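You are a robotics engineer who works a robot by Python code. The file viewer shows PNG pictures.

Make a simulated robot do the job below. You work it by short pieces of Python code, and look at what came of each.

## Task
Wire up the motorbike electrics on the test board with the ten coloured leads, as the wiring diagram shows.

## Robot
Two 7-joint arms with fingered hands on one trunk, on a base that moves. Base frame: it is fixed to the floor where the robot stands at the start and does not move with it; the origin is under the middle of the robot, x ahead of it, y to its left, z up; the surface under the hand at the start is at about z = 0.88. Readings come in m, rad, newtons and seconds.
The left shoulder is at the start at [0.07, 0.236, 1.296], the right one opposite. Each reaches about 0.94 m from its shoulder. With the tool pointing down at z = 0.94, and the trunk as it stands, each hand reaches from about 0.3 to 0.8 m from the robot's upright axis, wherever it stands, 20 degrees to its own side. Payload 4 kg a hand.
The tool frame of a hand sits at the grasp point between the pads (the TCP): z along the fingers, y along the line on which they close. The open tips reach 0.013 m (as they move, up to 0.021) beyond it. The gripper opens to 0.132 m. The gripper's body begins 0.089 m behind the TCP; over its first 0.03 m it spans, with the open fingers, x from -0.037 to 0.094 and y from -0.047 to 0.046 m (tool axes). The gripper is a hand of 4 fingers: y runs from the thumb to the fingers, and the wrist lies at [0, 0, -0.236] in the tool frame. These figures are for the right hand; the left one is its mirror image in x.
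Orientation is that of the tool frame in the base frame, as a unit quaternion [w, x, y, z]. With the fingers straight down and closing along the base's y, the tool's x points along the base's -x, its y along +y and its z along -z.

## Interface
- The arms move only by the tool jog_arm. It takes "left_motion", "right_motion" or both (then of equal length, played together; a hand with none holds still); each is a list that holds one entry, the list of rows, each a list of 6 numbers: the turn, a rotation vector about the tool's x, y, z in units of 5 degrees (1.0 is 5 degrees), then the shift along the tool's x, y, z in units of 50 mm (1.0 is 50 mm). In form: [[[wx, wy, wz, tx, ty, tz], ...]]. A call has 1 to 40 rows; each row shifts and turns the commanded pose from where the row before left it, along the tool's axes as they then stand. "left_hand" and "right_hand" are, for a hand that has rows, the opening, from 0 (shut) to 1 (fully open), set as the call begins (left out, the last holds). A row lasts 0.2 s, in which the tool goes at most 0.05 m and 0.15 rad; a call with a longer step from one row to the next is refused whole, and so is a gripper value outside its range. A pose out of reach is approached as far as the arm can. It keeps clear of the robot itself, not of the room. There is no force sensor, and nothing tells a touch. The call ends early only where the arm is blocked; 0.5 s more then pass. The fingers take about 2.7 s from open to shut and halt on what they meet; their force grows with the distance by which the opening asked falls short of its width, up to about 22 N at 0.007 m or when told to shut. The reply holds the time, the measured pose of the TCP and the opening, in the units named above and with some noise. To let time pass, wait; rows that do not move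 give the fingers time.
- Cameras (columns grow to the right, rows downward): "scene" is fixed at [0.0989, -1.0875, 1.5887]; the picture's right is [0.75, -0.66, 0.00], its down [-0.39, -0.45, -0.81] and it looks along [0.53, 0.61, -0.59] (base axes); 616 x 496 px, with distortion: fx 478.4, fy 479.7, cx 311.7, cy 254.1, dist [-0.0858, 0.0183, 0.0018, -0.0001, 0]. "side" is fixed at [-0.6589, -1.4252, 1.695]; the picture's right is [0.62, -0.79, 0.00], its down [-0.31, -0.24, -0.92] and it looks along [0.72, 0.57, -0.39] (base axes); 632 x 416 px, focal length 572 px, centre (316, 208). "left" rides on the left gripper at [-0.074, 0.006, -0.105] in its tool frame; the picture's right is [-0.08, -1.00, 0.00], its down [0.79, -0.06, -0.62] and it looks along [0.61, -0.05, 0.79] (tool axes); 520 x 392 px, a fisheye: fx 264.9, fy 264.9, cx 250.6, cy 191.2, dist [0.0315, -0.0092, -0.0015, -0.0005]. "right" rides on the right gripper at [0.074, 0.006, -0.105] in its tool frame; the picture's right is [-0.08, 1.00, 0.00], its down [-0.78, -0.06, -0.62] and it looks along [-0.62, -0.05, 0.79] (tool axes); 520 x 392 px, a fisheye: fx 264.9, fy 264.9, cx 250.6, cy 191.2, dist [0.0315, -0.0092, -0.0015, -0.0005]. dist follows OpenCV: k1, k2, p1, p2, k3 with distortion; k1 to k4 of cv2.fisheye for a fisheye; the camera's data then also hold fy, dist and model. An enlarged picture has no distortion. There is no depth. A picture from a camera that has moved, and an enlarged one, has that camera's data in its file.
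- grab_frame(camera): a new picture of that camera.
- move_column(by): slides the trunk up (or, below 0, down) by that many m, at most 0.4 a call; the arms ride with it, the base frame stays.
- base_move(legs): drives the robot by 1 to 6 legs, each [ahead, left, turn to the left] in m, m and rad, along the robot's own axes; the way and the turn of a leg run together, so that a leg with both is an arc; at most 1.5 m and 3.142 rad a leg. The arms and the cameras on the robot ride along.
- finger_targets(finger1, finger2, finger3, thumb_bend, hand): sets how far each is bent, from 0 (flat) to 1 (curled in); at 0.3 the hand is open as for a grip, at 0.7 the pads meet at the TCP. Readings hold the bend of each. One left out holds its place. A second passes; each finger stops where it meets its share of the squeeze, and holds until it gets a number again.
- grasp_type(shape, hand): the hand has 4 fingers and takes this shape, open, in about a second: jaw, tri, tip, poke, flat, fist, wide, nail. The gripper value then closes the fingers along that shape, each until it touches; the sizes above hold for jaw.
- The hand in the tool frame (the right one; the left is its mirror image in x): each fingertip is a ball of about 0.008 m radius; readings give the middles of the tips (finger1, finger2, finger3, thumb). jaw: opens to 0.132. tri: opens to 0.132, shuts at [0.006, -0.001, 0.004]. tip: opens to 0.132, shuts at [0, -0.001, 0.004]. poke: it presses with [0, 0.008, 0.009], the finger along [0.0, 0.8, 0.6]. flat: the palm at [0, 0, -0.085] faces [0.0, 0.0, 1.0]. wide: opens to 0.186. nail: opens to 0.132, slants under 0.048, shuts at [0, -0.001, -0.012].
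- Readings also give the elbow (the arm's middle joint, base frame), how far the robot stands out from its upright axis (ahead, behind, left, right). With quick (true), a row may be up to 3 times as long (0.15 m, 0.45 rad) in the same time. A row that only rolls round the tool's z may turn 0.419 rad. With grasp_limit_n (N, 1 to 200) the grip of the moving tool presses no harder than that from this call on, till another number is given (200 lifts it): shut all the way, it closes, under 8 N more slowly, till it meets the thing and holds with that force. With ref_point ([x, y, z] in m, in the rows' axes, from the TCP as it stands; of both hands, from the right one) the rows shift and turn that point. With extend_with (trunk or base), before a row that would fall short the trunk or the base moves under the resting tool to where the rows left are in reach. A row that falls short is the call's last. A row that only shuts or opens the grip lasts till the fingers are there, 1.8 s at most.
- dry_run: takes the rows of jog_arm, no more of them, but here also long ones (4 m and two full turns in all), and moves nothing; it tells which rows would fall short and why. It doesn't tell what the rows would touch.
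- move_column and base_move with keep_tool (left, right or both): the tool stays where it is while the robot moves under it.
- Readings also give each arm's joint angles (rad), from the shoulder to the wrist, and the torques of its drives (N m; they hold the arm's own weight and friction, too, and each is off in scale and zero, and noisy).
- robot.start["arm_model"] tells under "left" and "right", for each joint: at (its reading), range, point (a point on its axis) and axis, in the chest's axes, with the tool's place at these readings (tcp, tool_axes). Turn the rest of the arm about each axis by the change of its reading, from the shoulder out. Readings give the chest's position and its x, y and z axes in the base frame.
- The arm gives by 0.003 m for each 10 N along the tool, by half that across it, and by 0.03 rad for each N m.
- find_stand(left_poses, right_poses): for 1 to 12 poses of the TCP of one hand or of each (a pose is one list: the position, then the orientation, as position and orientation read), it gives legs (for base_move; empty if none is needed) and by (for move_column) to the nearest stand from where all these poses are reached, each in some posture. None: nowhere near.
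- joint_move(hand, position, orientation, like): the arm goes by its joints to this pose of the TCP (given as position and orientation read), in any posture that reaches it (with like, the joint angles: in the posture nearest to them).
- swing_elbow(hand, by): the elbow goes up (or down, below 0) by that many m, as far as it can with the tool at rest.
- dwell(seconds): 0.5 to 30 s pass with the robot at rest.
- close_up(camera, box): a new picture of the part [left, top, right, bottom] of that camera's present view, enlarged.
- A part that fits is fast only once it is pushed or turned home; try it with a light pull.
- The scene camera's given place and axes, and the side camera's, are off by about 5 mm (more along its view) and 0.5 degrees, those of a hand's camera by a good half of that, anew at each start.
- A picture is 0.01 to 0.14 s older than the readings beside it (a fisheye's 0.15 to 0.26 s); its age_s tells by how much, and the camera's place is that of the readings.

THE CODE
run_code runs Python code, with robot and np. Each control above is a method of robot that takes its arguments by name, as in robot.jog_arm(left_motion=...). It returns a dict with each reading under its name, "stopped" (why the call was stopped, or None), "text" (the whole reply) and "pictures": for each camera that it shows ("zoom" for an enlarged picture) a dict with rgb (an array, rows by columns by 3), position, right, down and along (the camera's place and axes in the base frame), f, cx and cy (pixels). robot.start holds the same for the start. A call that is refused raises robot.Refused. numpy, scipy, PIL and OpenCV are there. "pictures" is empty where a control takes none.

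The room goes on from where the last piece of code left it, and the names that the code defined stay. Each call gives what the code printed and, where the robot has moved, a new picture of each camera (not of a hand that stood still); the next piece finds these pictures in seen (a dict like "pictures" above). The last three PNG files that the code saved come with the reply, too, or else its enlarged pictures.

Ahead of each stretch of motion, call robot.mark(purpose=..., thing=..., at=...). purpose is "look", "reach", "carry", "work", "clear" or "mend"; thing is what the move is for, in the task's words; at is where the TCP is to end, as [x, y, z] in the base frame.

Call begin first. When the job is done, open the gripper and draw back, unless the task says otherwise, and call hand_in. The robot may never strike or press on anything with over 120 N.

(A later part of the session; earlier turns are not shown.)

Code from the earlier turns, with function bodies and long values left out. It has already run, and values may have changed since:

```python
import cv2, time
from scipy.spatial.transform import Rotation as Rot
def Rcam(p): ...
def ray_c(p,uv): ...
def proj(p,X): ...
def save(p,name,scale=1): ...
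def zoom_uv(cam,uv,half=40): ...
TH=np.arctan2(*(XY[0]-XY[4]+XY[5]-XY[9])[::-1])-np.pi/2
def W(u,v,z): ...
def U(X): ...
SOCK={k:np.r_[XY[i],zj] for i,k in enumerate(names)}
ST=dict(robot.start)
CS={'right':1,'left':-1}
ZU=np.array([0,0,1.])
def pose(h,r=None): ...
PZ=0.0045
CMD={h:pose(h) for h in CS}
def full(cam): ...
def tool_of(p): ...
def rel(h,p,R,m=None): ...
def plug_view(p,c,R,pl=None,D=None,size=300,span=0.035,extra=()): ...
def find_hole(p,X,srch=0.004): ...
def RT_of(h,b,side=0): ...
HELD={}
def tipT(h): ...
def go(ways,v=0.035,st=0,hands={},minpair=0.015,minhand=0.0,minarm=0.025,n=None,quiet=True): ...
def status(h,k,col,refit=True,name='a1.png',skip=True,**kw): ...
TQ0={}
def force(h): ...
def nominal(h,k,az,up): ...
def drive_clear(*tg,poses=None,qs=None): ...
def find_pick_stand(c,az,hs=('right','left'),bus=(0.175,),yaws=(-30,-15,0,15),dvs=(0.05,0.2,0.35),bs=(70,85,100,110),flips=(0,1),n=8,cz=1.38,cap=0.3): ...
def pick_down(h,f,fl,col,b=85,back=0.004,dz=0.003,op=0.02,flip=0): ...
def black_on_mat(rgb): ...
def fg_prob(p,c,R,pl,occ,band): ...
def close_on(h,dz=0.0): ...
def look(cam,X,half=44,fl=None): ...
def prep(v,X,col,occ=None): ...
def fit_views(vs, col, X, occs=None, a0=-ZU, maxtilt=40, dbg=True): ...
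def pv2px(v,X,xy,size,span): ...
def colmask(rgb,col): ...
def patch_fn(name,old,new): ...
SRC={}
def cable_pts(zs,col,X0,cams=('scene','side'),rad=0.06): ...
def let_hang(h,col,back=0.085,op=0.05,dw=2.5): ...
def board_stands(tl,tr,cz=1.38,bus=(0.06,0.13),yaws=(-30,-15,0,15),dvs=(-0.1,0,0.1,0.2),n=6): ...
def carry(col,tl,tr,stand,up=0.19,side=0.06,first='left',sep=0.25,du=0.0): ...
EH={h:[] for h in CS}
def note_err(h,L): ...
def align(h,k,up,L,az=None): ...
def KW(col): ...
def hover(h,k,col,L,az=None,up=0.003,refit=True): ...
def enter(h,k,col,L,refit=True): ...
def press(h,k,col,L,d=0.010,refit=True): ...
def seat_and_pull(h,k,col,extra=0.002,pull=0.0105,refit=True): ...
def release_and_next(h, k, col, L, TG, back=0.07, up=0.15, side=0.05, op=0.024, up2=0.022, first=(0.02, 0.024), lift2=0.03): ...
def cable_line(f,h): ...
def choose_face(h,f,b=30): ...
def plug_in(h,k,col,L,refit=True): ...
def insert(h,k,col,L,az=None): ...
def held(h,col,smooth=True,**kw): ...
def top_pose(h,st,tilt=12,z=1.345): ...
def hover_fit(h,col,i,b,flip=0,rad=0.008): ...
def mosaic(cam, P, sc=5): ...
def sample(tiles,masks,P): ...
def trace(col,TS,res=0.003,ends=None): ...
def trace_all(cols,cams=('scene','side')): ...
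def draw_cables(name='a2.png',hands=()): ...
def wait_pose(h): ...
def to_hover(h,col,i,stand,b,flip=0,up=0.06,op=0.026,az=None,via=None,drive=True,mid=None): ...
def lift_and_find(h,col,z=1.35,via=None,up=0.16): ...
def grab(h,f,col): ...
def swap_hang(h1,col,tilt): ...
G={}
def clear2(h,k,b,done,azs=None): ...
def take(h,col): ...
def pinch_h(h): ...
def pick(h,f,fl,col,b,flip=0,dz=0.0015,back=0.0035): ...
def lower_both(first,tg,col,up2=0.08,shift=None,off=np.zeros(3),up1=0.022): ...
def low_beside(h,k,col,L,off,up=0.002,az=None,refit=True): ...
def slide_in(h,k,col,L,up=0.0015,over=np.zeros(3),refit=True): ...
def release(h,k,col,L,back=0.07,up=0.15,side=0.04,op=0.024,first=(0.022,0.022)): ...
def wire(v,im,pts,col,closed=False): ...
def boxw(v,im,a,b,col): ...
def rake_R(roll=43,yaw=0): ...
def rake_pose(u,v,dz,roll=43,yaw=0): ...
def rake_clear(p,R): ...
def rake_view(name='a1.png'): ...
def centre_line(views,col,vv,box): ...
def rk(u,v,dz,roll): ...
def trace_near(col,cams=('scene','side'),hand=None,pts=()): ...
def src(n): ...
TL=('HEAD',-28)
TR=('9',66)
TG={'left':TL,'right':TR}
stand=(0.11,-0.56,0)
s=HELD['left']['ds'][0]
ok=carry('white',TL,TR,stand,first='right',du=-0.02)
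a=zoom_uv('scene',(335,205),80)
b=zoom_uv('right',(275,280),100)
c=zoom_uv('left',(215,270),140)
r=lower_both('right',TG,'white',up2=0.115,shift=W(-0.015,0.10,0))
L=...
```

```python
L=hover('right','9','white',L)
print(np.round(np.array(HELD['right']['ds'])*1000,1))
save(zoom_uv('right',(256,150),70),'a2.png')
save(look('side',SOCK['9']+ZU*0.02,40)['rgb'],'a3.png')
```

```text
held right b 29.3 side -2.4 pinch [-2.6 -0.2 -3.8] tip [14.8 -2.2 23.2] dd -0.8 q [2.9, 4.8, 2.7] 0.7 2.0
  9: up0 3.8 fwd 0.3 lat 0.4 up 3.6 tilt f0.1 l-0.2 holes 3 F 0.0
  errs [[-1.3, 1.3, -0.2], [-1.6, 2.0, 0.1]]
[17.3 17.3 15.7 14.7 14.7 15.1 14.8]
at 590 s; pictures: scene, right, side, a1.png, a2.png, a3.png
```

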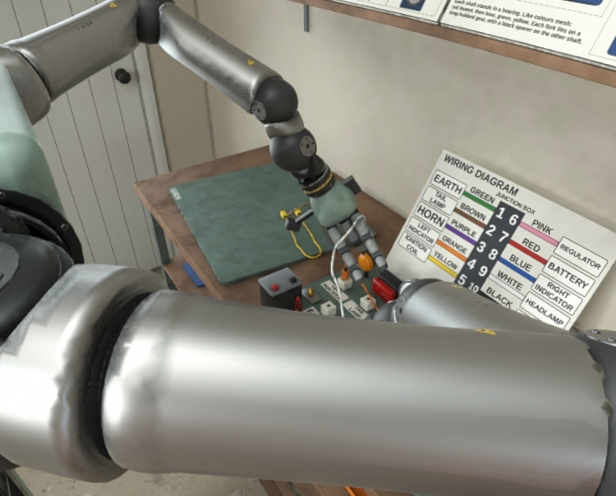

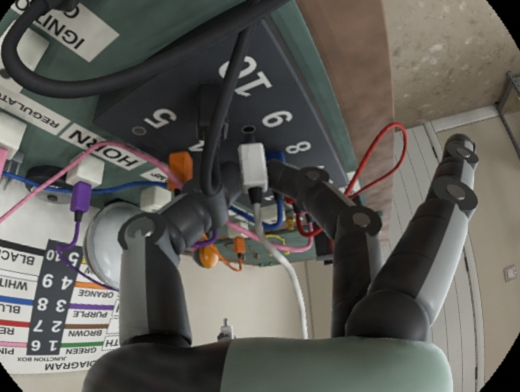

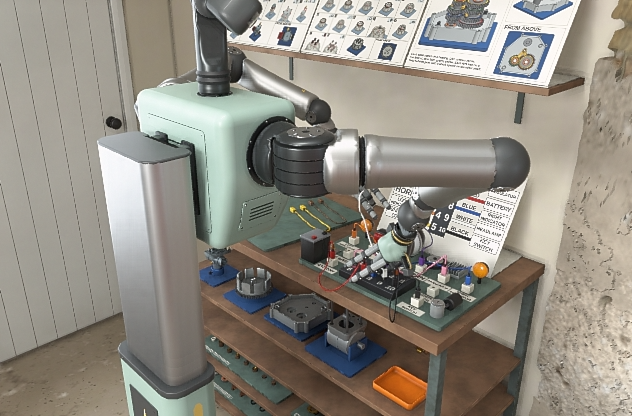

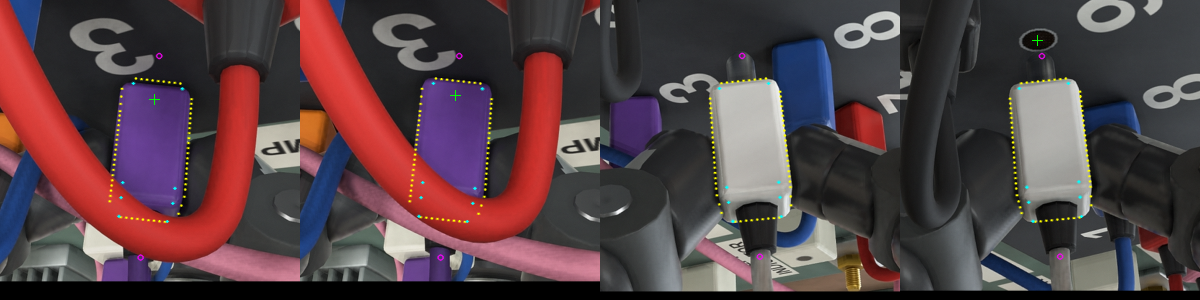

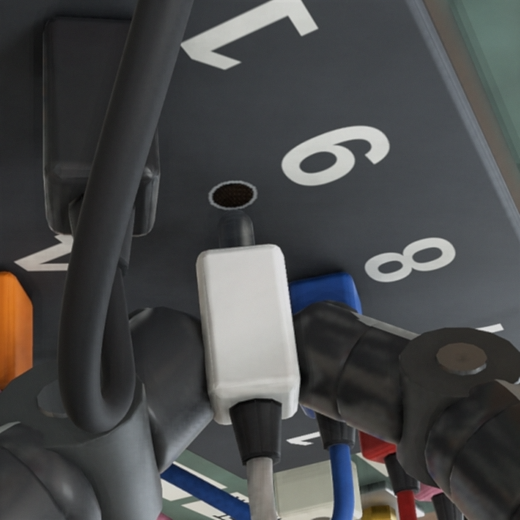

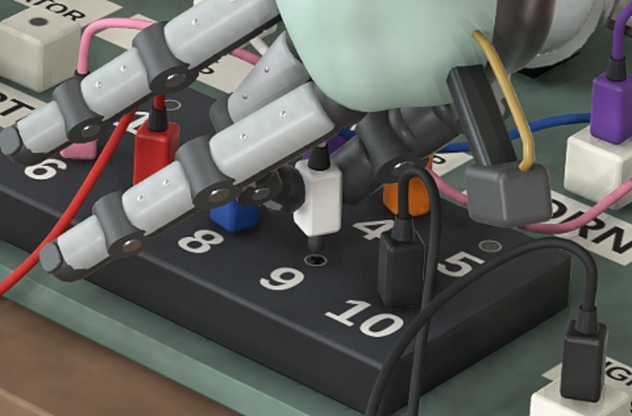

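```python
L,ok=plug_in('right','9','white',L); print(ok)
save(look('side',SOCK['9']+ZU*0.02,40)['rgb'],'a3.png')
```

```text
held right b 29.8 side -1.1 pinch [-2.3 -0.1 -3.7] tip [14.8 -1.6 22.9] dd -0.4 q [5.4, 4.6, 2.7] 0.7 1.7
  9: up0 -2.3 fwd 0.5 lat 0.6 up -2.7 tilt f-0.6 l1.4 holes 2 F 4.8
 held right b 30.4 side -1.3 pinch [-1.4  0.1 -4.4] tip [15.1 -1.4 21.6] dd -1.3 q [5.5, 4.1, 1.8] 0.7 1.9
  9: up0 -8.7 fwd 1.1 lat 0.6 up -9.5 tilt f-1.1 l1.1 holes 2 F 11.8
  pressed 17.6
 held right b 29.9 side -0.8 pinch [-2.9  0.  -3.5] tip [14.9 -1.3 23.4] dd 0.1 q [5.2, 4.8, 1.9] 0.7 2.0
  9: up0 -9.2 fwd -1.0 lat 1.0 up -8.5 tilt f-0.9 l1.8 holes 2 F -2.5
True
at 595 s; pictures: scene, right, side, a1.png, a3.png
```

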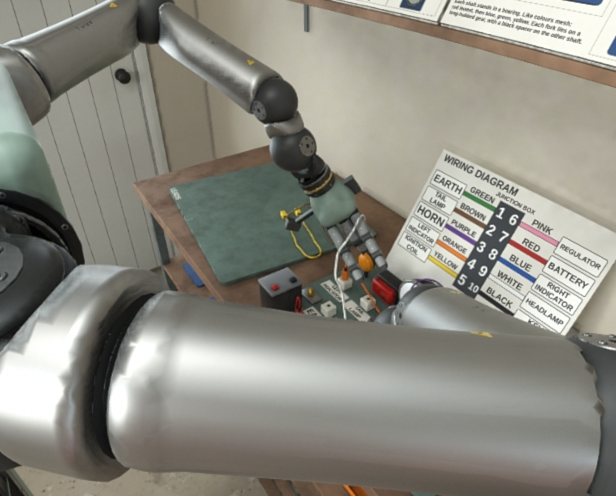

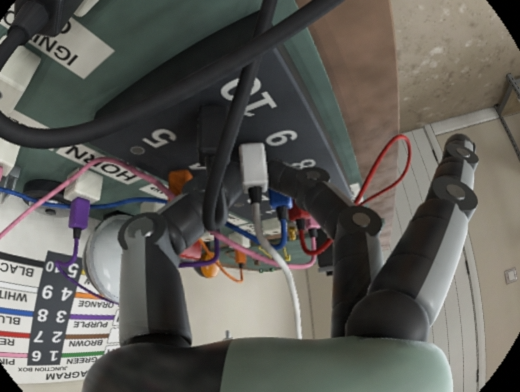

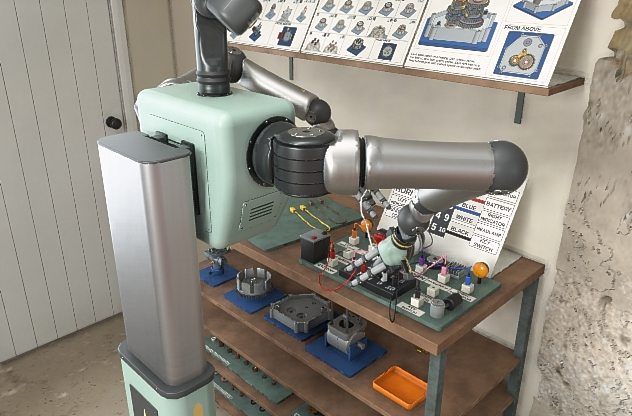

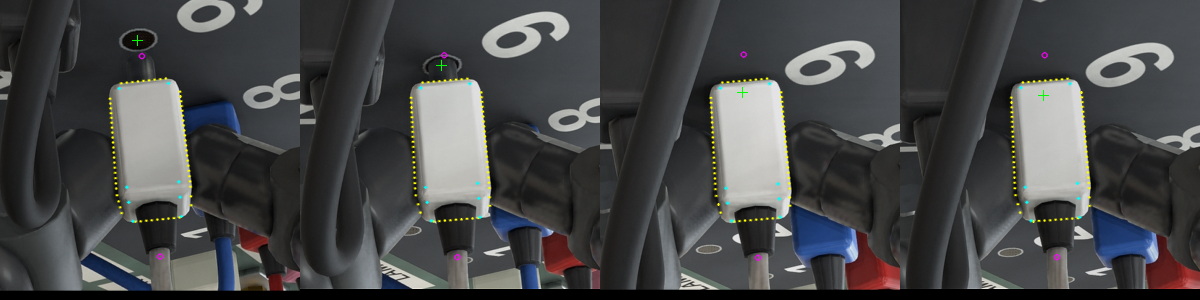

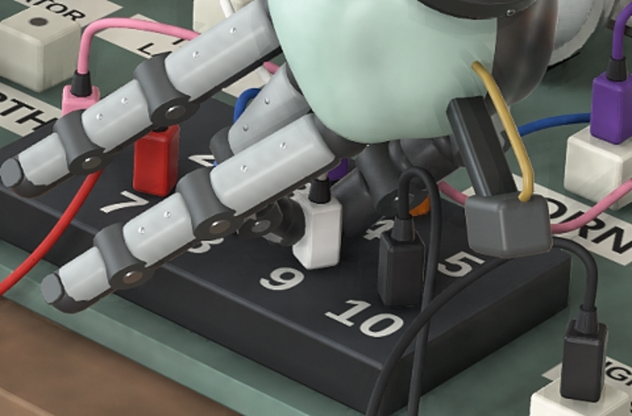

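```python
r=release('right','9','white',L,back=0.09,up=0.17,side=0.12,first=(0.016,0.04))
print({h:np.round(U(CMD[h][0]),3) for h in CS})
save(look('side',W(0.67,-0.6,1.0),75)['rgb'],'a1.png')
save(look('scene',W(0.67,-0.6,1.0),130)['rgb'],'a2.png')
```

```text
grip right t 595.7 open 0.026 [0.01, 0.63, 0.02, 0.62] [-0.0001, 0.0204, 0.0042] [0.0001, -0.0225, 0.0027]
{'right': array([ 0.567, -0.873,  1.107]), 'left': array([ 0.726, -0.505,  1.061])}
at 600 s; pictures: scene, right, side, a1.png, a2.png
```

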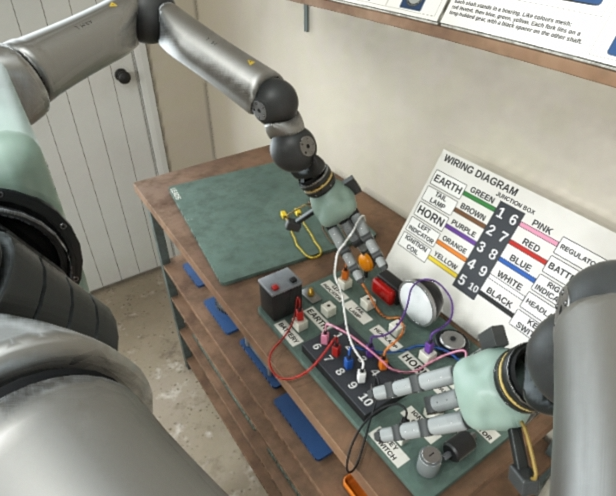

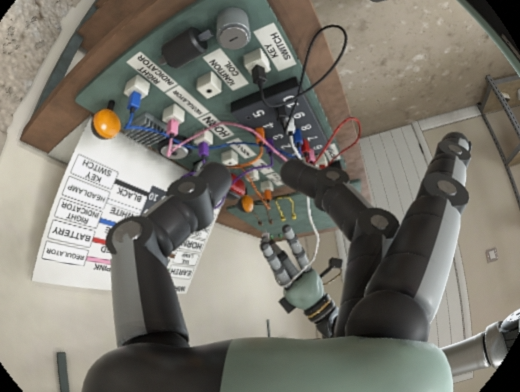

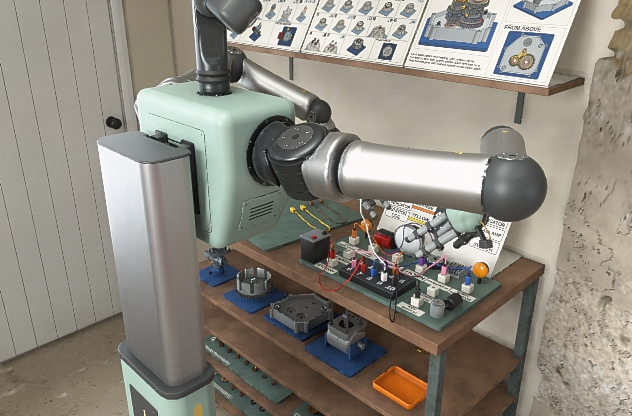

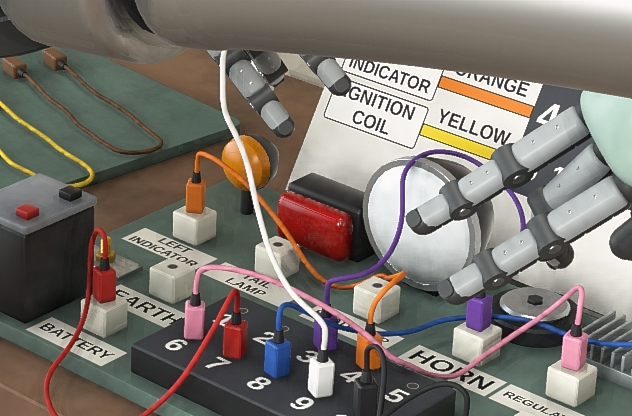

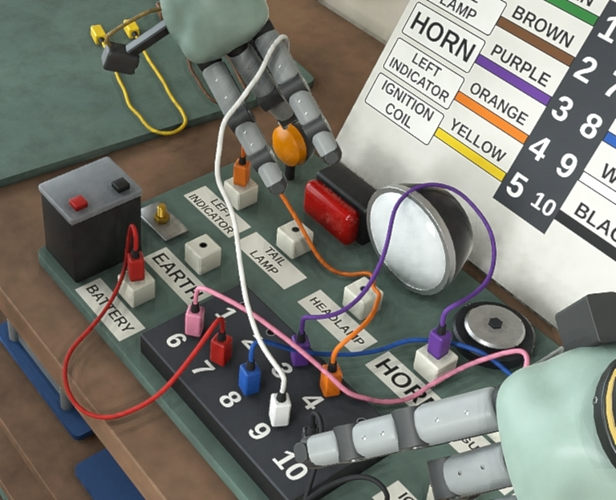

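```python
h='left'; k='HEAD'
held(h,'white')
p_,R_=nominal(h,k,-28,0.060); tg=rel(h,p_+W(-0.004,0.016,0),R_,pose(h))
robot.mark(purpose='carry',thing='white plug to socket HEADLAMP',at=[float(x) for x in SOCK[k]+ZU*0.017])
r=go({h:[(W(0.765,-0.625,1.085),tg[1]),(tg[0]+W(0.008,-0.008,0.03),tg[1]),tg]},v=0.026,st=2,quiet=False)
if r is not None:
    L=status(h,k,'white',skip=False)
    print(np.round(np.array(HELD[h]['ds'])*1000,1))
    save(look('scene',W(0.70,-0.62,0.98),110)['rgb'],'a2.png')
    save(look('left',SOCK[k],60)['rgb'],'a3.png')
```

```text
held left b 32.3 side -3.9 pinch [-4.2 -2.5 -1.5] tip [-14.8  -0.2  25.1] dd -0.9 q [3.1, 3.2, 2.4] 0.7 2.4
 sim left jm,arm,hand,err [0.418 0.182 0.03  0.   ] [ 1.36  0.37 -1.6   1.59 -0.99 -0.54  0.56]
 sim rows 14 pair 0.197
 ran left t 603.6 err [-0.6  2.  -1.3] 0.31 open 0.1034 q [ 1.7   0.28 -2.08  1.66 -0.71 -0.35  0.82]
 held left b 36.1 side -3.0 pinch [-7.7 -2.5  5.7] tip [-12.3  -0.1  31.2] dd 7.0 q [2.7, 3.4, 3.1] 0.7 2.5
  HEAD: up0 52.1 fwd -11.1 lat 11.7 up 59.1 tilt f-3.9 l3.1 holes 3 F 0.0
[17.2 17.2 17.2 23.  12.8 16.6 23.1]
at 604 s; pictures: scene, left, side, a1.png, a2.png, a3.png
```

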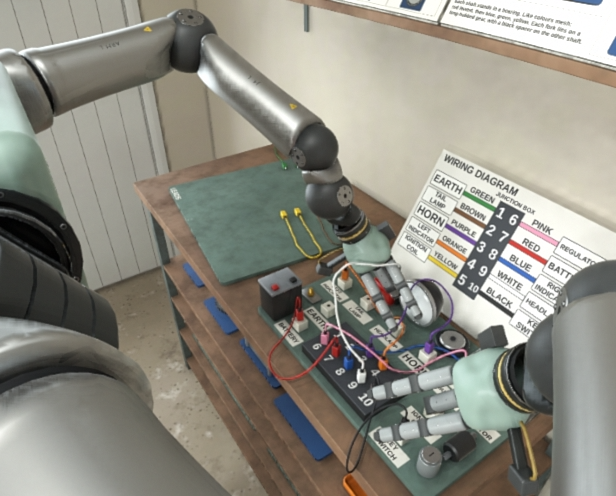

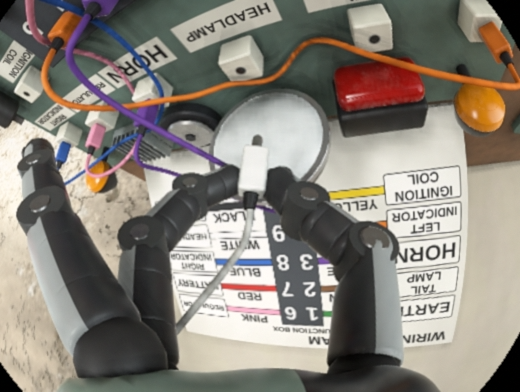

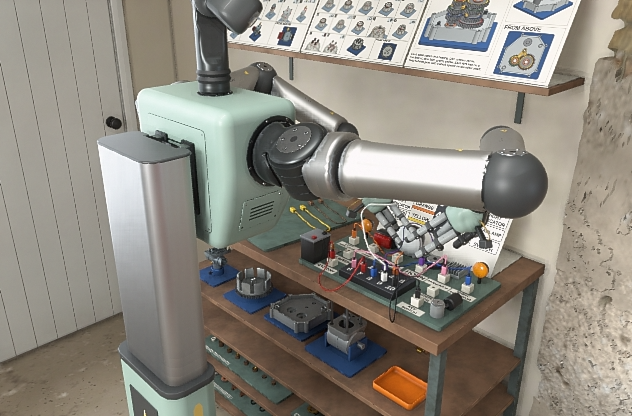

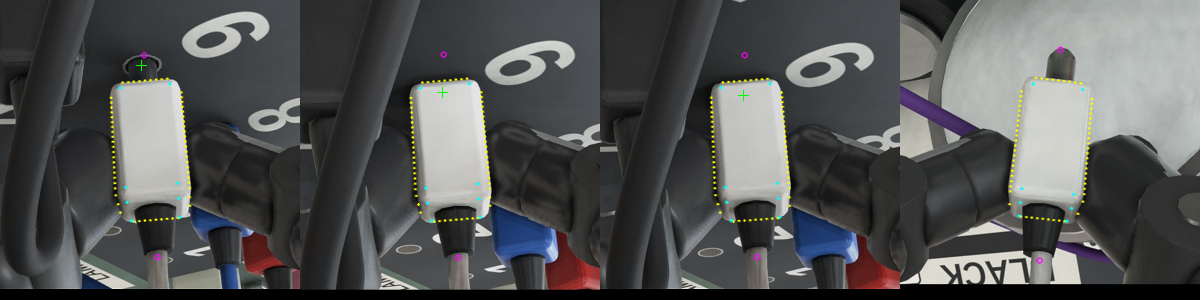

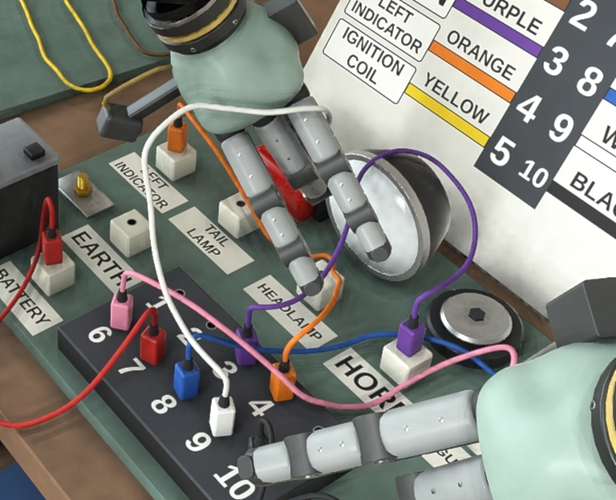

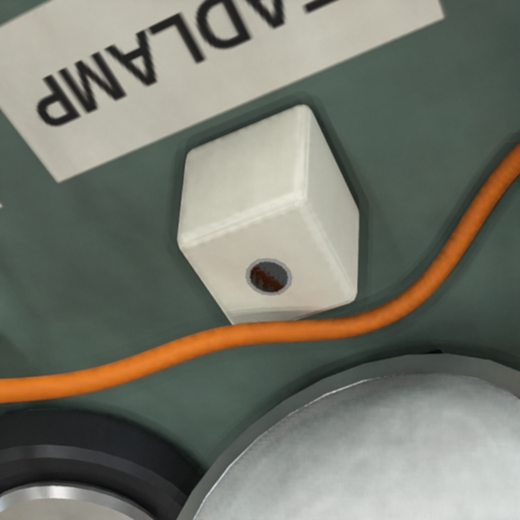

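```python
h='left'; H=HELD[h]; c=L['p']+L['R']@H['c']; Rw=L['R']@H['R']
ims=[]
for cam,half in (('side',28),('scene',45),('right',45)):
    z=look(cam,c,half); ims.append(plug_view(z,c,Rw,size=400,span=0.04))
save(np.hstack(ims),'a1.png')
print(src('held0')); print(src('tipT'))
save(zoom_uv('left',(254,168),48),'a2.png')
```

```text
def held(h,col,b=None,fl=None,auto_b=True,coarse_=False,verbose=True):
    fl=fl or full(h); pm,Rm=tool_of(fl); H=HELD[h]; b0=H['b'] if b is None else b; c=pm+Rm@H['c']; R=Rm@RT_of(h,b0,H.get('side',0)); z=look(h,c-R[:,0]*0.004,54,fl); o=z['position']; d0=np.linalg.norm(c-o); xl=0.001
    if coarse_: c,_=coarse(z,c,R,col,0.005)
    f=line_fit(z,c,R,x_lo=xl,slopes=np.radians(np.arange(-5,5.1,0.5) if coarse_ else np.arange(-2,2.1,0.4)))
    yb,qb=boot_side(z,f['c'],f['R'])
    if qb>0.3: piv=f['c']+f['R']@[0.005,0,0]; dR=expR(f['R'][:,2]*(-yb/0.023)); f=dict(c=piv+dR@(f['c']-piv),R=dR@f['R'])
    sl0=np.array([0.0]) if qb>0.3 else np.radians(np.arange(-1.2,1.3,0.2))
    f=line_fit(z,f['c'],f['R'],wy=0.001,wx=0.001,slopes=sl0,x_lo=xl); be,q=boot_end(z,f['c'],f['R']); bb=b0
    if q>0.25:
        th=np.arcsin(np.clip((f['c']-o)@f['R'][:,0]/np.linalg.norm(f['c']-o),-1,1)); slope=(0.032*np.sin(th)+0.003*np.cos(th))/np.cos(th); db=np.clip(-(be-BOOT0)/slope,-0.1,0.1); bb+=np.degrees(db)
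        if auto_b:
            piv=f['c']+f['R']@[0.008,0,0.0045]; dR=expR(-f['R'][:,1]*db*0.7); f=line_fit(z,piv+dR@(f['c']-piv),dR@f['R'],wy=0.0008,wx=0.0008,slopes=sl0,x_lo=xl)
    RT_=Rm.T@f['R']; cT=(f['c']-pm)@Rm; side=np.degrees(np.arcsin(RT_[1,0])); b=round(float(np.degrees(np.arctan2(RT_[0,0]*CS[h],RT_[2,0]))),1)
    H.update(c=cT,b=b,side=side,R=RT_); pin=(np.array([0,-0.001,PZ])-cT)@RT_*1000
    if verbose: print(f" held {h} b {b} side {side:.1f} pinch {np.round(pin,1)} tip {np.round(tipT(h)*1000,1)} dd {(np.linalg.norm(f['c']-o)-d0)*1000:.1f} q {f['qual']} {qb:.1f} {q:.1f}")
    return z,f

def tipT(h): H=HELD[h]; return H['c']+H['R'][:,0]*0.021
at 604 s; pictures: a1.png, a2.png
```

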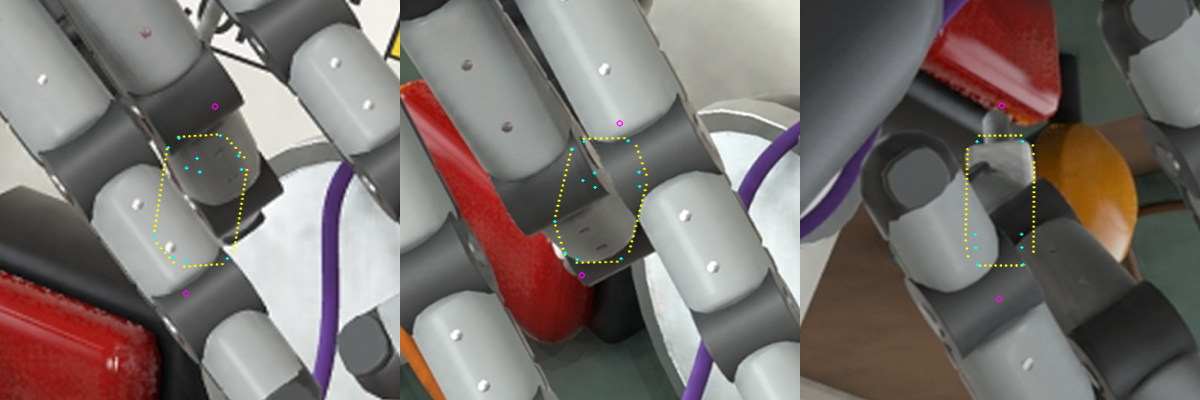

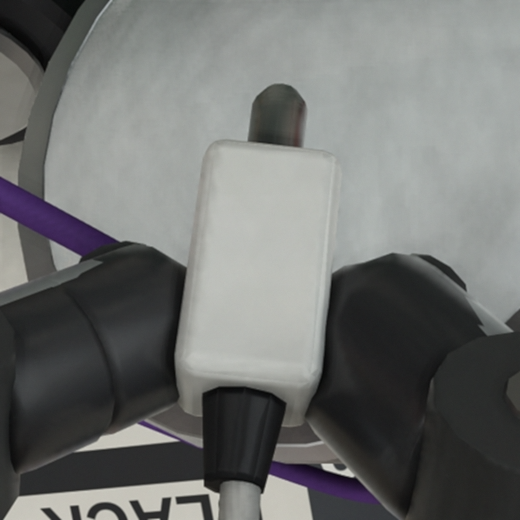

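```python
h='left'; H=HELD[h]; fl=full(h); pm,Rm=tool_of(fl); z=look(h,pm+Rm@H['c'],50,fl); ims=[]
d=np.array([-0.42*CS[h],0,0.9075]); o=(fl['position']-pm)@Rm
print(np.round(H['c']*1000,1),np.round(tipT(h)*1000,1),tipT(h)@d)
tip0=tipT(h)
for s,b in ((0.015,33),(0.0172,33),(0.0195,33),(0.0172,35)):
    RT=RT_of(h,b,-3.3); ray=tip0-o; tip=o+ray*((s-o@d)/(ray@d)); c=tip-RT[:,0]*0.021
    ims.append(plug_view(z,pm+Rm@c,Rm@RT,size=420,span=0.024))
    print(s,b,np.round((np.array([0,-0.001,PZ])-c)@RT*1000,1))
save(np.hstack(ims),'a1.png')
```

```text
[-2.2  1.   9.3] [-14.6  -0.1  26.3] 0.01774888682223688
Traceback (most recent call last):
  File "code250", line 7, in <module>
    ims.append(plug_view(z,pm+Rm@c,Rm@RT,size=420,span=0.024))
               ~~~~~~~~~^^^^^^^^^^^^^^^^^^^^^^^^^^^^^^^^^^^^^
  File "code59", line 27, in plug_view
    for u in tf(sil_pts(p,c,R,S,pl)): cv2.circle(im,tuple(u),10,(255,255,0),-1,cv2.LINE_AA,4)
                ~~~~~~~^^^^^^^^^^^^
  File "code23", line 24, in sil_pts
    d=np.linalg.norm(X-p['position'],axis=1); r0=ray(p,uv); r1=ray(p,uv+S[:,3:5]); ang=np.linalg.norm(r1-r0,axis=1)
                                                 ~~~^^^^^^
TypeError: 'numpy.ndarray' object is not callable
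at 604 s; pictures: 2790_zoom.png
```

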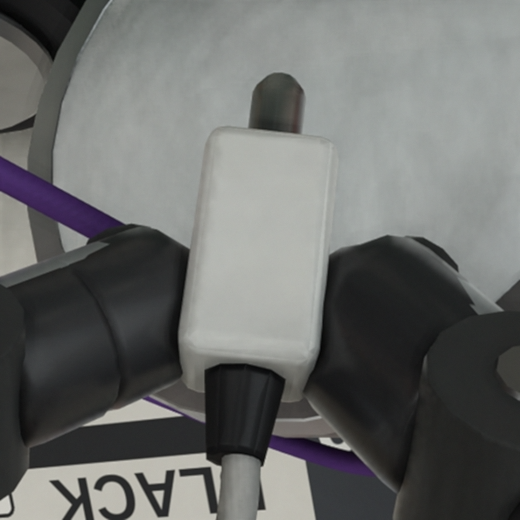

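```python
import linecache,re
print('ray' in SRC)
hits=[]
for key in list(linecache.cache.keys()):
    if str(key).startswith('code'):
        txt=''.join(linecache.getlines(key))
        for m in re.finditer(r'^def ray\(.*?(?=^\S)',txt,flags=re.S|re.M): hits.append((key,m.group(0)))
for k_,t in hits: print(k_); print(t)
import types
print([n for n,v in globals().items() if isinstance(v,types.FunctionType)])
```

```text
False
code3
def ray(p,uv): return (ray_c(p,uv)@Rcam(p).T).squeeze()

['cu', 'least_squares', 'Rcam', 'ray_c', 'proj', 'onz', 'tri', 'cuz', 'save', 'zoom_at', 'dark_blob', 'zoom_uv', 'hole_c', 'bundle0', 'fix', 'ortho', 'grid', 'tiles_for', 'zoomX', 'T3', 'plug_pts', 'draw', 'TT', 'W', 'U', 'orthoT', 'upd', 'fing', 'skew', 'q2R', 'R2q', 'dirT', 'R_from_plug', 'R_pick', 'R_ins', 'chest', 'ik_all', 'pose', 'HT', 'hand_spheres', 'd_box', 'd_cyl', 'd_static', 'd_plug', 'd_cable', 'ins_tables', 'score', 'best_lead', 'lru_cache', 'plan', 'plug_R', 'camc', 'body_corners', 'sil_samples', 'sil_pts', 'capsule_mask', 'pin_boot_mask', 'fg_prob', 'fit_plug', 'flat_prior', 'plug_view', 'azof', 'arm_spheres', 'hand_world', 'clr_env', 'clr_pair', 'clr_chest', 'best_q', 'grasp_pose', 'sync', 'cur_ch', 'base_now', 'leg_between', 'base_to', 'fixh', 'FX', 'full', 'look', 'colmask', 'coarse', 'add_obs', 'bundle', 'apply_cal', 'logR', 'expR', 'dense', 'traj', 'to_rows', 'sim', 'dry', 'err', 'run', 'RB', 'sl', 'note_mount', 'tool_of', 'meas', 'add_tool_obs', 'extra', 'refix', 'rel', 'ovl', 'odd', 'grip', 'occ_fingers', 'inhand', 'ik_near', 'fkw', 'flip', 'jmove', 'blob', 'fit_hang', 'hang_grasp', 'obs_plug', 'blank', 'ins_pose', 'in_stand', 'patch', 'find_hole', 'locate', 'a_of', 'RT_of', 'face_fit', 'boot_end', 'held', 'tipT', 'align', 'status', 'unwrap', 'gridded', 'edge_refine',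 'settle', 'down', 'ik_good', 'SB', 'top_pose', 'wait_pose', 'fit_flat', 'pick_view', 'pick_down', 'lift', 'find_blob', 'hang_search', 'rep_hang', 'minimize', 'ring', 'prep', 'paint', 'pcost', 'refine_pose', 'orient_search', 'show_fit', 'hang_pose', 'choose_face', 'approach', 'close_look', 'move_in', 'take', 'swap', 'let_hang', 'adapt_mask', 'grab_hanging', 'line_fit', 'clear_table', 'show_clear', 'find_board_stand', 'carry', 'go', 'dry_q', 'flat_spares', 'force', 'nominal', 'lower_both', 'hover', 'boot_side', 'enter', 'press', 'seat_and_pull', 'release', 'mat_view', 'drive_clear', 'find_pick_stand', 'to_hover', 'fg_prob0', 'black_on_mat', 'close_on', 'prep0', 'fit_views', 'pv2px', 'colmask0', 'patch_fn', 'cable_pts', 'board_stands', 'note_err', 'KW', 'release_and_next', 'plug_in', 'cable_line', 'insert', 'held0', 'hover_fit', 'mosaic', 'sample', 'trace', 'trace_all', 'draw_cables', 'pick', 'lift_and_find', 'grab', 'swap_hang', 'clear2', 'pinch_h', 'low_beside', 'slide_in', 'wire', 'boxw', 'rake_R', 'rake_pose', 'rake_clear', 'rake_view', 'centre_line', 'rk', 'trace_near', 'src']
at 604 s; pictures: none, as the robot has not moved
```

```python
def ray(p,uv): return (ray_c(p,uv)@Rcam(p).T).squeeze()
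FUN0={n:v for n,v in globals().items() if isinstance(v,types.FunctionType)}
def set_depth(h,s,b=None,side=None):
    H=HELD[h]; fl=full(h); pm,Rm=tool_of(fl); d=np.array([-0.42*CS[h],0,0.9075]); o=(fl['position']-pm)@Rm
    b=H['b'] if b is None else b; side=H['side'] if side is None else side
    RT=RT_of(h,b,side); v=tipT(h)-o; tip=o+v*((s-o@d)/(v@d)); return dict(H,c=tip-RT[:,0]*0.021,R=RT,b=b,side=side)
def _t():
    fl=full('left'); pm,Rm=tool_of(fl); z=look('left',pm+Rm@HELD['left']['c'],50,fl); ims=[]
    for s,b in ((0.015,33),(0.0172,33),(0.0195,33),(0.0172,35)):
        G=set_depth('left',s,b,-3.3); ims.append(plug_view(z,pm+Rm@G['c'],Rm@G['R'],size=420,span=0.024)); print(s,b,np.round((np.array([0,-0.001,PZ])-G['c'])@G['R']*1000,1))
    save(np.hstack(ims),'a1.png')
_t()
```

```text
0.015 33 [-3.7 -2.5 -2.7]
0.0172 33 [-4.8 -2.5 -0.8]
0.0195 33 [-6.  -2.4  1.2]
0.0172 35 [-4.8 -2.5  0.1]
at 604 s; pictures: a1.png
```

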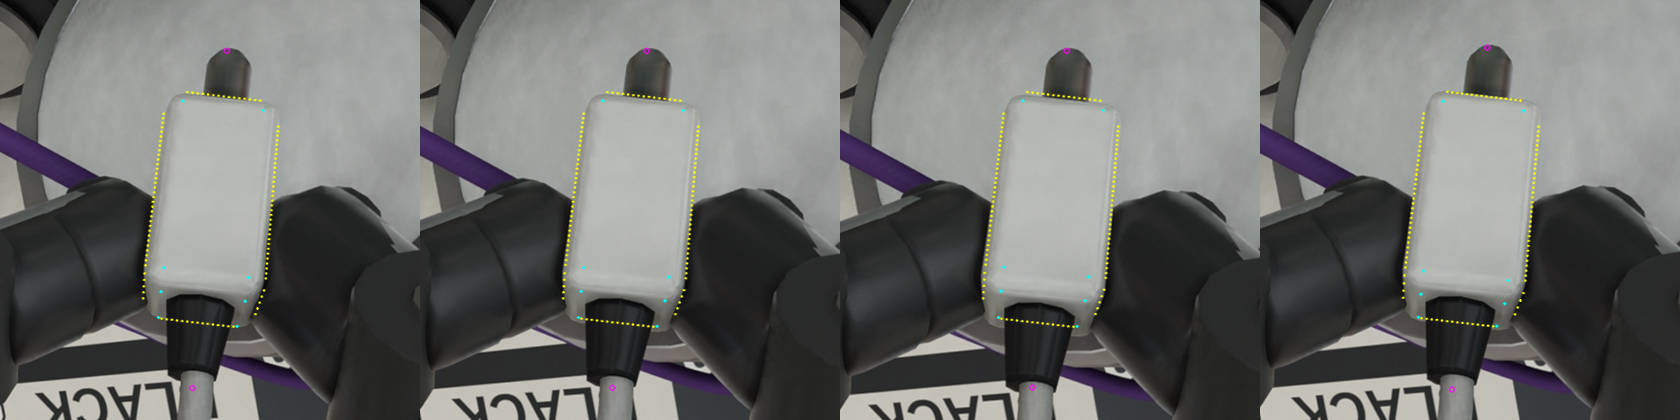

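```python
h='left'; k='HEAD'
HELD[h]=set_depth(h,0.018,33.5,-3.3); HELD[h]['ds']=[0.018]*6
L=status(h,k,'white',refit=False,skip=False)
TQ0.pop(h,None); EH[h]=[]; note_err(h,L); p,R=align(h,k,0.004,L)
r=go({h:[(p+W(-0.002,0.012,0.022),R),(p+W(-0.001,0.005,0.004),R),(p,R)]},v=0.014,st=2,minhand=-0.004,quiet=False)
if r is not None:
    TQ0[h]=np.array(ST[h+'_joint torques']); L=status(h,k,'white',skip=False); note_err(h,L); print(np.round(np.array(HELD[h]['ds'])*1000,1))
    save(zoom_uv(h,(256,150),70),'a2.png')
    save(np.hstack([cv2.resize(look(c,SOCK[k]+ZU*0.01,hf)['rgb'],(620,500)) for c,hf in (('right',36),('scene',40),('side',36))]),'a3.png')
```

```text
HEAD: up0 51.2 fwd -11.8 lat 10.8 up 58.6 tilt f-1.3 l3.3 holes 2 F 0.0
 sim left jm,arm,hand,err [ 0.601 -0.025  0.289  0.   ] [ 1.12  0.36 -1.44  1.48 -0.87 -0.62  0.29]
 sim rows 12 pair 0.225
 NOT CLEAR {'left': array([ 0.601, -0.025,  0.289,  0.   ])} 0.225
at 604 s; pictures: a1.png
```

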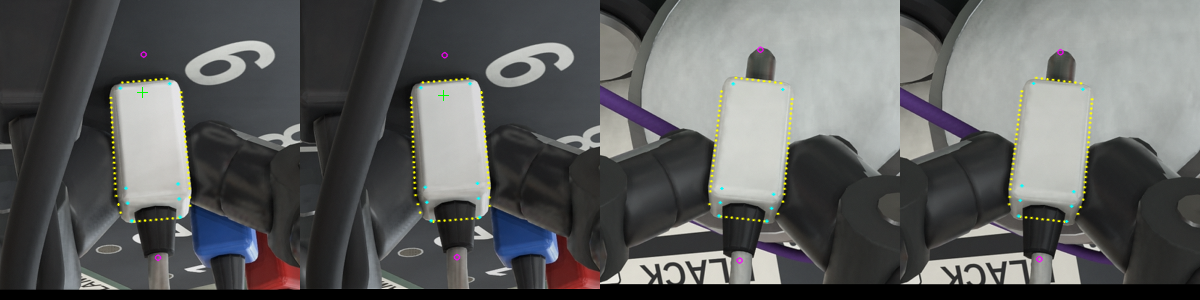

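```python
import dis,builtins
def _gl(f):
    out=set()
    def walk(co):
        for i in dis.get_instructions(co):
            if i.opname=='LOAD_GLOBAL': out.add(i.argval)
        for c_ in co.co_consts:
            if isinstance(c_,types.CodeType): walk(c_)
    walk(f.__code__); return out
_use={}
for _n,_f in FUN0.items():
    if _f.__globals__ is globals():
        for _g in _gl(_f):
            if _g in globals() and not callable(globals()[_g]) and not isinstance(globals()[_g],types.ModuleType): _use.setdefault(_g,[]).append(_n)
print({g:u[:4] for g,u in _use.items()})
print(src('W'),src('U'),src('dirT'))
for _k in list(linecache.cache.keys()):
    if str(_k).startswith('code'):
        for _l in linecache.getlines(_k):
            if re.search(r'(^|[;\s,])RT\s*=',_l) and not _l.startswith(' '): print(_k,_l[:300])
```

```text
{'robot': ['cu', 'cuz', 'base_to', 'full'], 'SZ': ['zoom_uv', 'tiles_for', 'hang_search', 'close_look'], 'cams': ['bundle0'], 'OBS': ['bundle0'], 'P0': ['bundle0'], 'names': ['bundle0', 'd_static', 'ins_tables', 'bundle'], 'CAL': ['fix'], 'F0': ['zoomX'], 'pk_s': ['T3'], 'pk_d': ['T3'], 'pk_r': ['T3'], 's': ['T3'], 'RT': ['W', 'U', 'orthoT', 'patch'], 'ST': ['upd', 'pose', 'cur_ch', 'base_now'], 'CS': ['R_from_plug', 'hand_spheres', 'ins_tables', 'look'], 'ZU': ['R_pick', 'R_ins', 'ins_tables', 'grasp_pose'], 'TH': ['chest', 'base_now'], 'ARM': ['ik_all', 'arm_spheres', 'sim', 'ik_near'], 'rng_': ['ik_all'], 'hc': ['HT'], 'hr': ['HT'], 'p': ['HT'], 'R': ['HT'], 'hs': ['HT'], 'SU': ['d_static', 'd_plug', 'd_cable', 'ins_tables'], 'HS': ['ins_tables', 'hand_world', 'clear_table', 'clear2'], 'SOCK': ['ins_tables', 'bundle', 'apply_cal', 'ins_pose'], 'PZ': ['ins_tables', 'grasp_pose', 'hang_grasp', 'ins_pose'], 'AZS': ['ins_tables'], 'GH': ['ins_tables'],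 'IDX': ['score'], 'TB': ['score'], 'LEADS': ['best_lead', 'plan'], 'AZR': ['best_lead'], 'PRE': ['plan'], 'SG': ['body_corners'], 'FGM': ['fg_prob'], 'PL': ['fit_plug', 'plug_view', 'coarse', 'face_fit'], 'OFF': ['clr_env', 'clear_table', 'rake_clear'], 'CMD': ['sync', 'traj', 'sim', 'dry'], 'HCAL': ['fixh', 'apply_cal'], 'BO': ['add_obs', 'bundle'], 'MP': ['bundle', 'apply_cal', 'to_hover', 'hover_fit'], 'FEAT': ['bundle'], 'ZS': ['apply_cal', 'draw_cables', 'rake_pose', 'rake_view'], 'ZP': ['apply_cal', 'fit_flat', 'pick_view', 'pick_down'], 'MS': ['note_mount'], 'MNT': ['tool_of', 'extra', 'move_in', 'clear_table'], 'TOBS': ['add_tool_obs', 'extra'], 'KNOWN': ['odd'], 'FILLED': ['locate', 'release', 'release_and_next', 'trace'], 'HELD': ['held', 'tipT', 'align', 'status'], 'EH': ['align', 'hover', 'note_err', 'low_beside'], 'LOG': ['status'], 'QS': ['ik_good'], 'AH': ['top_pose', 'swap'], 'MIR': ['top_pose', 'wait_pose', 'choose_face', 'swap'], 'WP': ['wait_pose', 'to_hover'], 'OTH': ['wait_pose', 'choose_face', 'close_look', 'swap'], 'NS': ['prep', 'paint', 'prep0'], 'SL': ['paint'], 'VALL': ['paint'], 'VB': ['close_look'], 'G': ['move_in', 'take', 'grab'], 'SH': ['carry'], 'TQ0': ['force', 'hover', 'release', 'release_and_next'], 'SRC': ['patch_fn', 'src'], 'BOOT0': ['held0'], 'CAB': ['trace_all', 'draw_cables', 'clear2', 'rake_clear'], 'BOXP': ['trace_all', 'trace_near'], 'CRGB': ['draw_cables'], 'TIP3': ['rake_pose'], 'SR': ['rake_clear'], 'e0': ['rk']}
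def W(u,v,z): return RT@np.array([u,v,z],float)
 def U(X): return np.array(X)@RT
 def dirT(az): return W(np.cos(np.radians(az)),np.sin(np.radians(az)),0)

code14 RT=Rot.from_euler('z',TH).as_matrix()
at 604 s; pictures: none, as the robot has not moved
```

```python
RT=Rot.from_euler('z',TH).as_matrix(); print(np.round(U(SOCK['HEAD']),4),type(G))
KEEP={g:globals()[g] for g in ('RT','TH','ZU','ZS','ZP','PZ','OFF','PL','SG','SU','HS','WP','AH','NS','SL','VB','MIR','OTH','CS','names','G','SH','QS')}
h='left'; k='HEAD'
L=status(h,k,'white',refit=False,skip=False)
TQ0.pop(h,None); EH[h]=[]; note_err(h,L); p,R=align(h,k,0.004,L)
r=go({h:[(p+W(-0.002,0.012,0.022),R),(p+W(-0.001,0.005,0.004),R),(p,R)]},v=0.014,st=2,minhand=-0.004,quiet=False)
if r is not None:
    TQ0[h]=np.array(ST[h+'_joint torques']); L=status(h,k,'white',skip=False); note_err(h,L); print(np.round(np.array(HELD[h]['ds'])*1000,1))
    save(zoom_uv(h,(256,150),70),'a2.png')
    save(np.hstack([cv2.resize(look(c_,SOCK[k]+ZU*0.01,hf)['rgb'],(620,500)) for c_,hf in (('right',36),('scene',40),('side',36))]),'a3.png')
```

```text
[ 0.7413 -0.602   0.9166] <class 'dict'>
  HEAD: up0 52.1 fwd -10.9 lat 11.7 up 58.9 tilt f-1.3 l3.4 holes 3 F 0.0
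 sim left jm,arm,hand,err [0.624 0.141 0.023 0.   ] [ 1.17  0.36 -1.5   1.49 -0.84 -0.59  0.33]
 sim rows 9 pair 0.226
 ran left t 605.5 err [-0.3  3.   1.6] 0.29 open 0.104 q [ 1.58  0.26 -2.12  1.55 -0.57 -0.36  0.75]
 held left b 32.5 side -4.0 pinch [-4.  -2.6 -2. ] tip [-15.2  -0.2  24.6] dd -2.3 q [4.0, 4.6, 2.3] 0.7 2.4
  HEAD: up0 5.8 fwd -0.7 lat 1.4 up 6.3 tilt f0.6 l0.7 holes 2 F 0.0
[18. 18. 18. 18. 18. 18. 16.]
at 606 s; pictures: scene, left, side, a1.png, a2.png, a3.png
```

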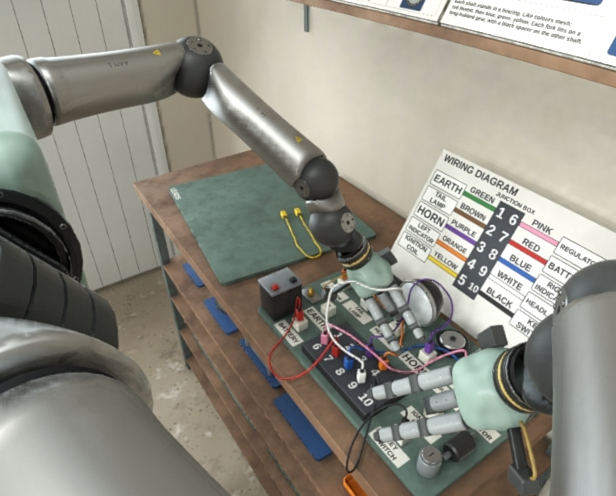

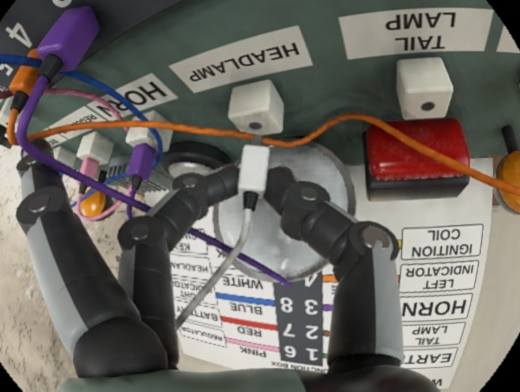

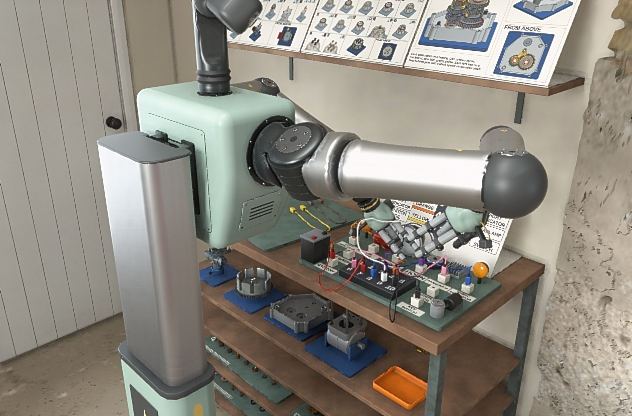

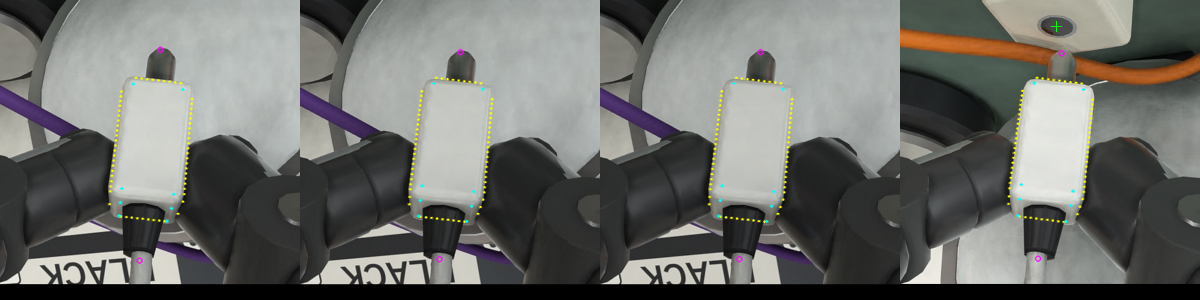

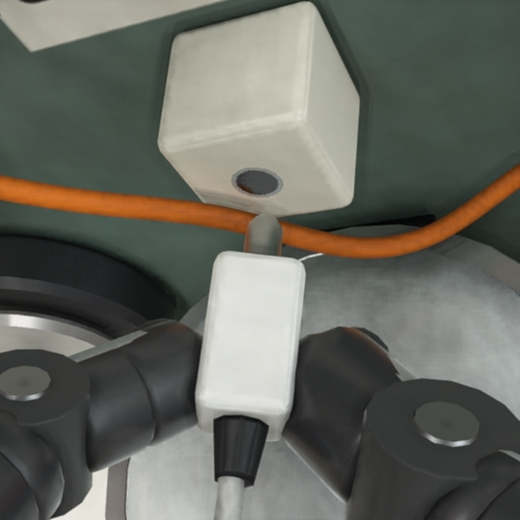

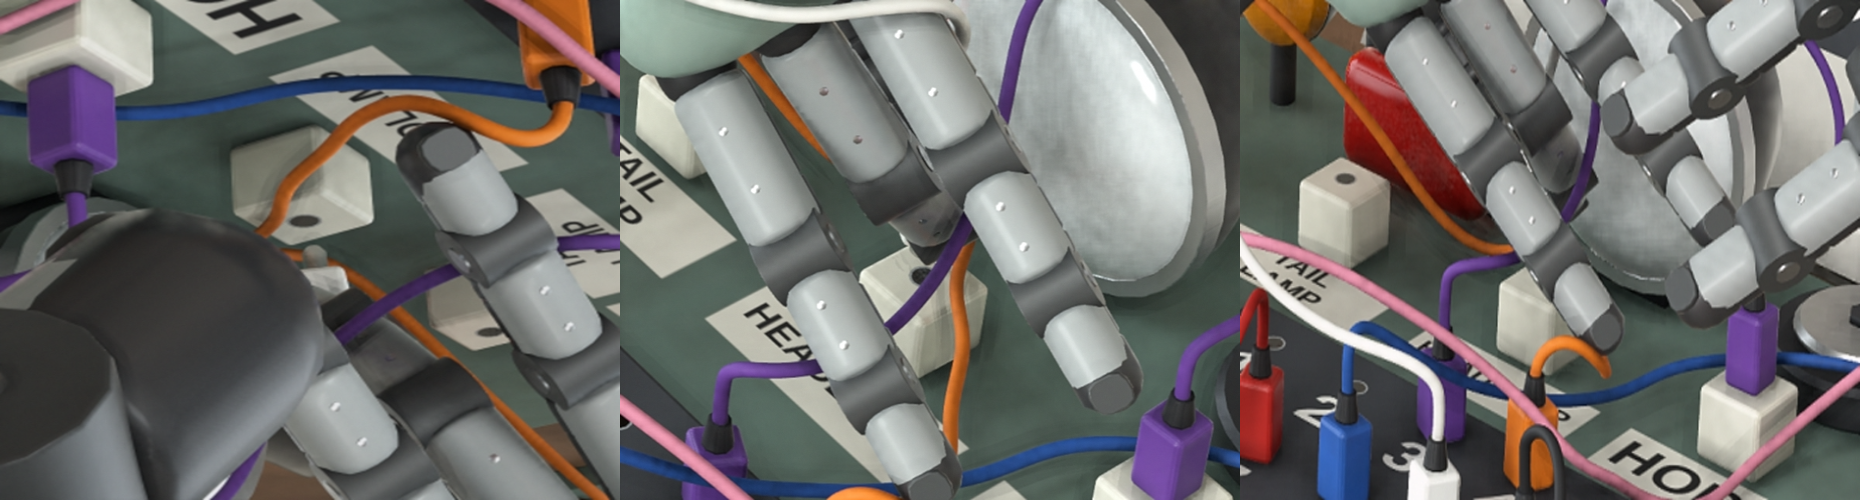

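```python
zr=look('right',SOCK['HEAD']+ZU*0.005,30); tip=L['p']+L['R']@tipT('left')
print(zr['rgb'].shape,proj(zr,SOCK['HEAD']),proj(zr,tip))
Xo,s_=find_hole(zr,SOCK['HEAD'],0.007); print(np.round(U(Xo-SOCK['HEAD'])*1000,1),s_,proj(zr,Xo))
uo=proj(zr,Xo); x0,y0=int(uo[0])-60,int(uo[1])-40
im=cv2.resize(zr['rgb'][y0:y0+120,x0:x0+120],None,fx=7,fy=7,interpolation=cv2.INTER_CUBIC)
for X_,col_ in ((Xo,(0,255,0)),(tip+Xo-SOCK['HEAD'],(255,0,255)),(tip+Xo-SOCK['HEAD']+ZU*0.002,(255,0,255)),(tip+Xo-SOCK['HEAD']+ZU*0.009,(255,0,255))):
    u_=(proj(zr,X_)-[x0,y0]+0.5)*7-0.5; cv2.circle(im,(int(u_[0]),int(u_[1])),4,col_,1,cv2.LINE_AA)
save(im,'a1.png'); print('mm per px',np.linalg.norm(Xo-zr['position'])/zr['f']*1000/7)
```

```text
(520, 520, 3) [259.7958 244.711 ] [263.6616 268.5248]
[ 1.6 -0.   0. ] 0.9947579503059387 [254.3759 246.4594]
mm per px 0.03754817140629056
at 606 s; pictures: a1.png
```

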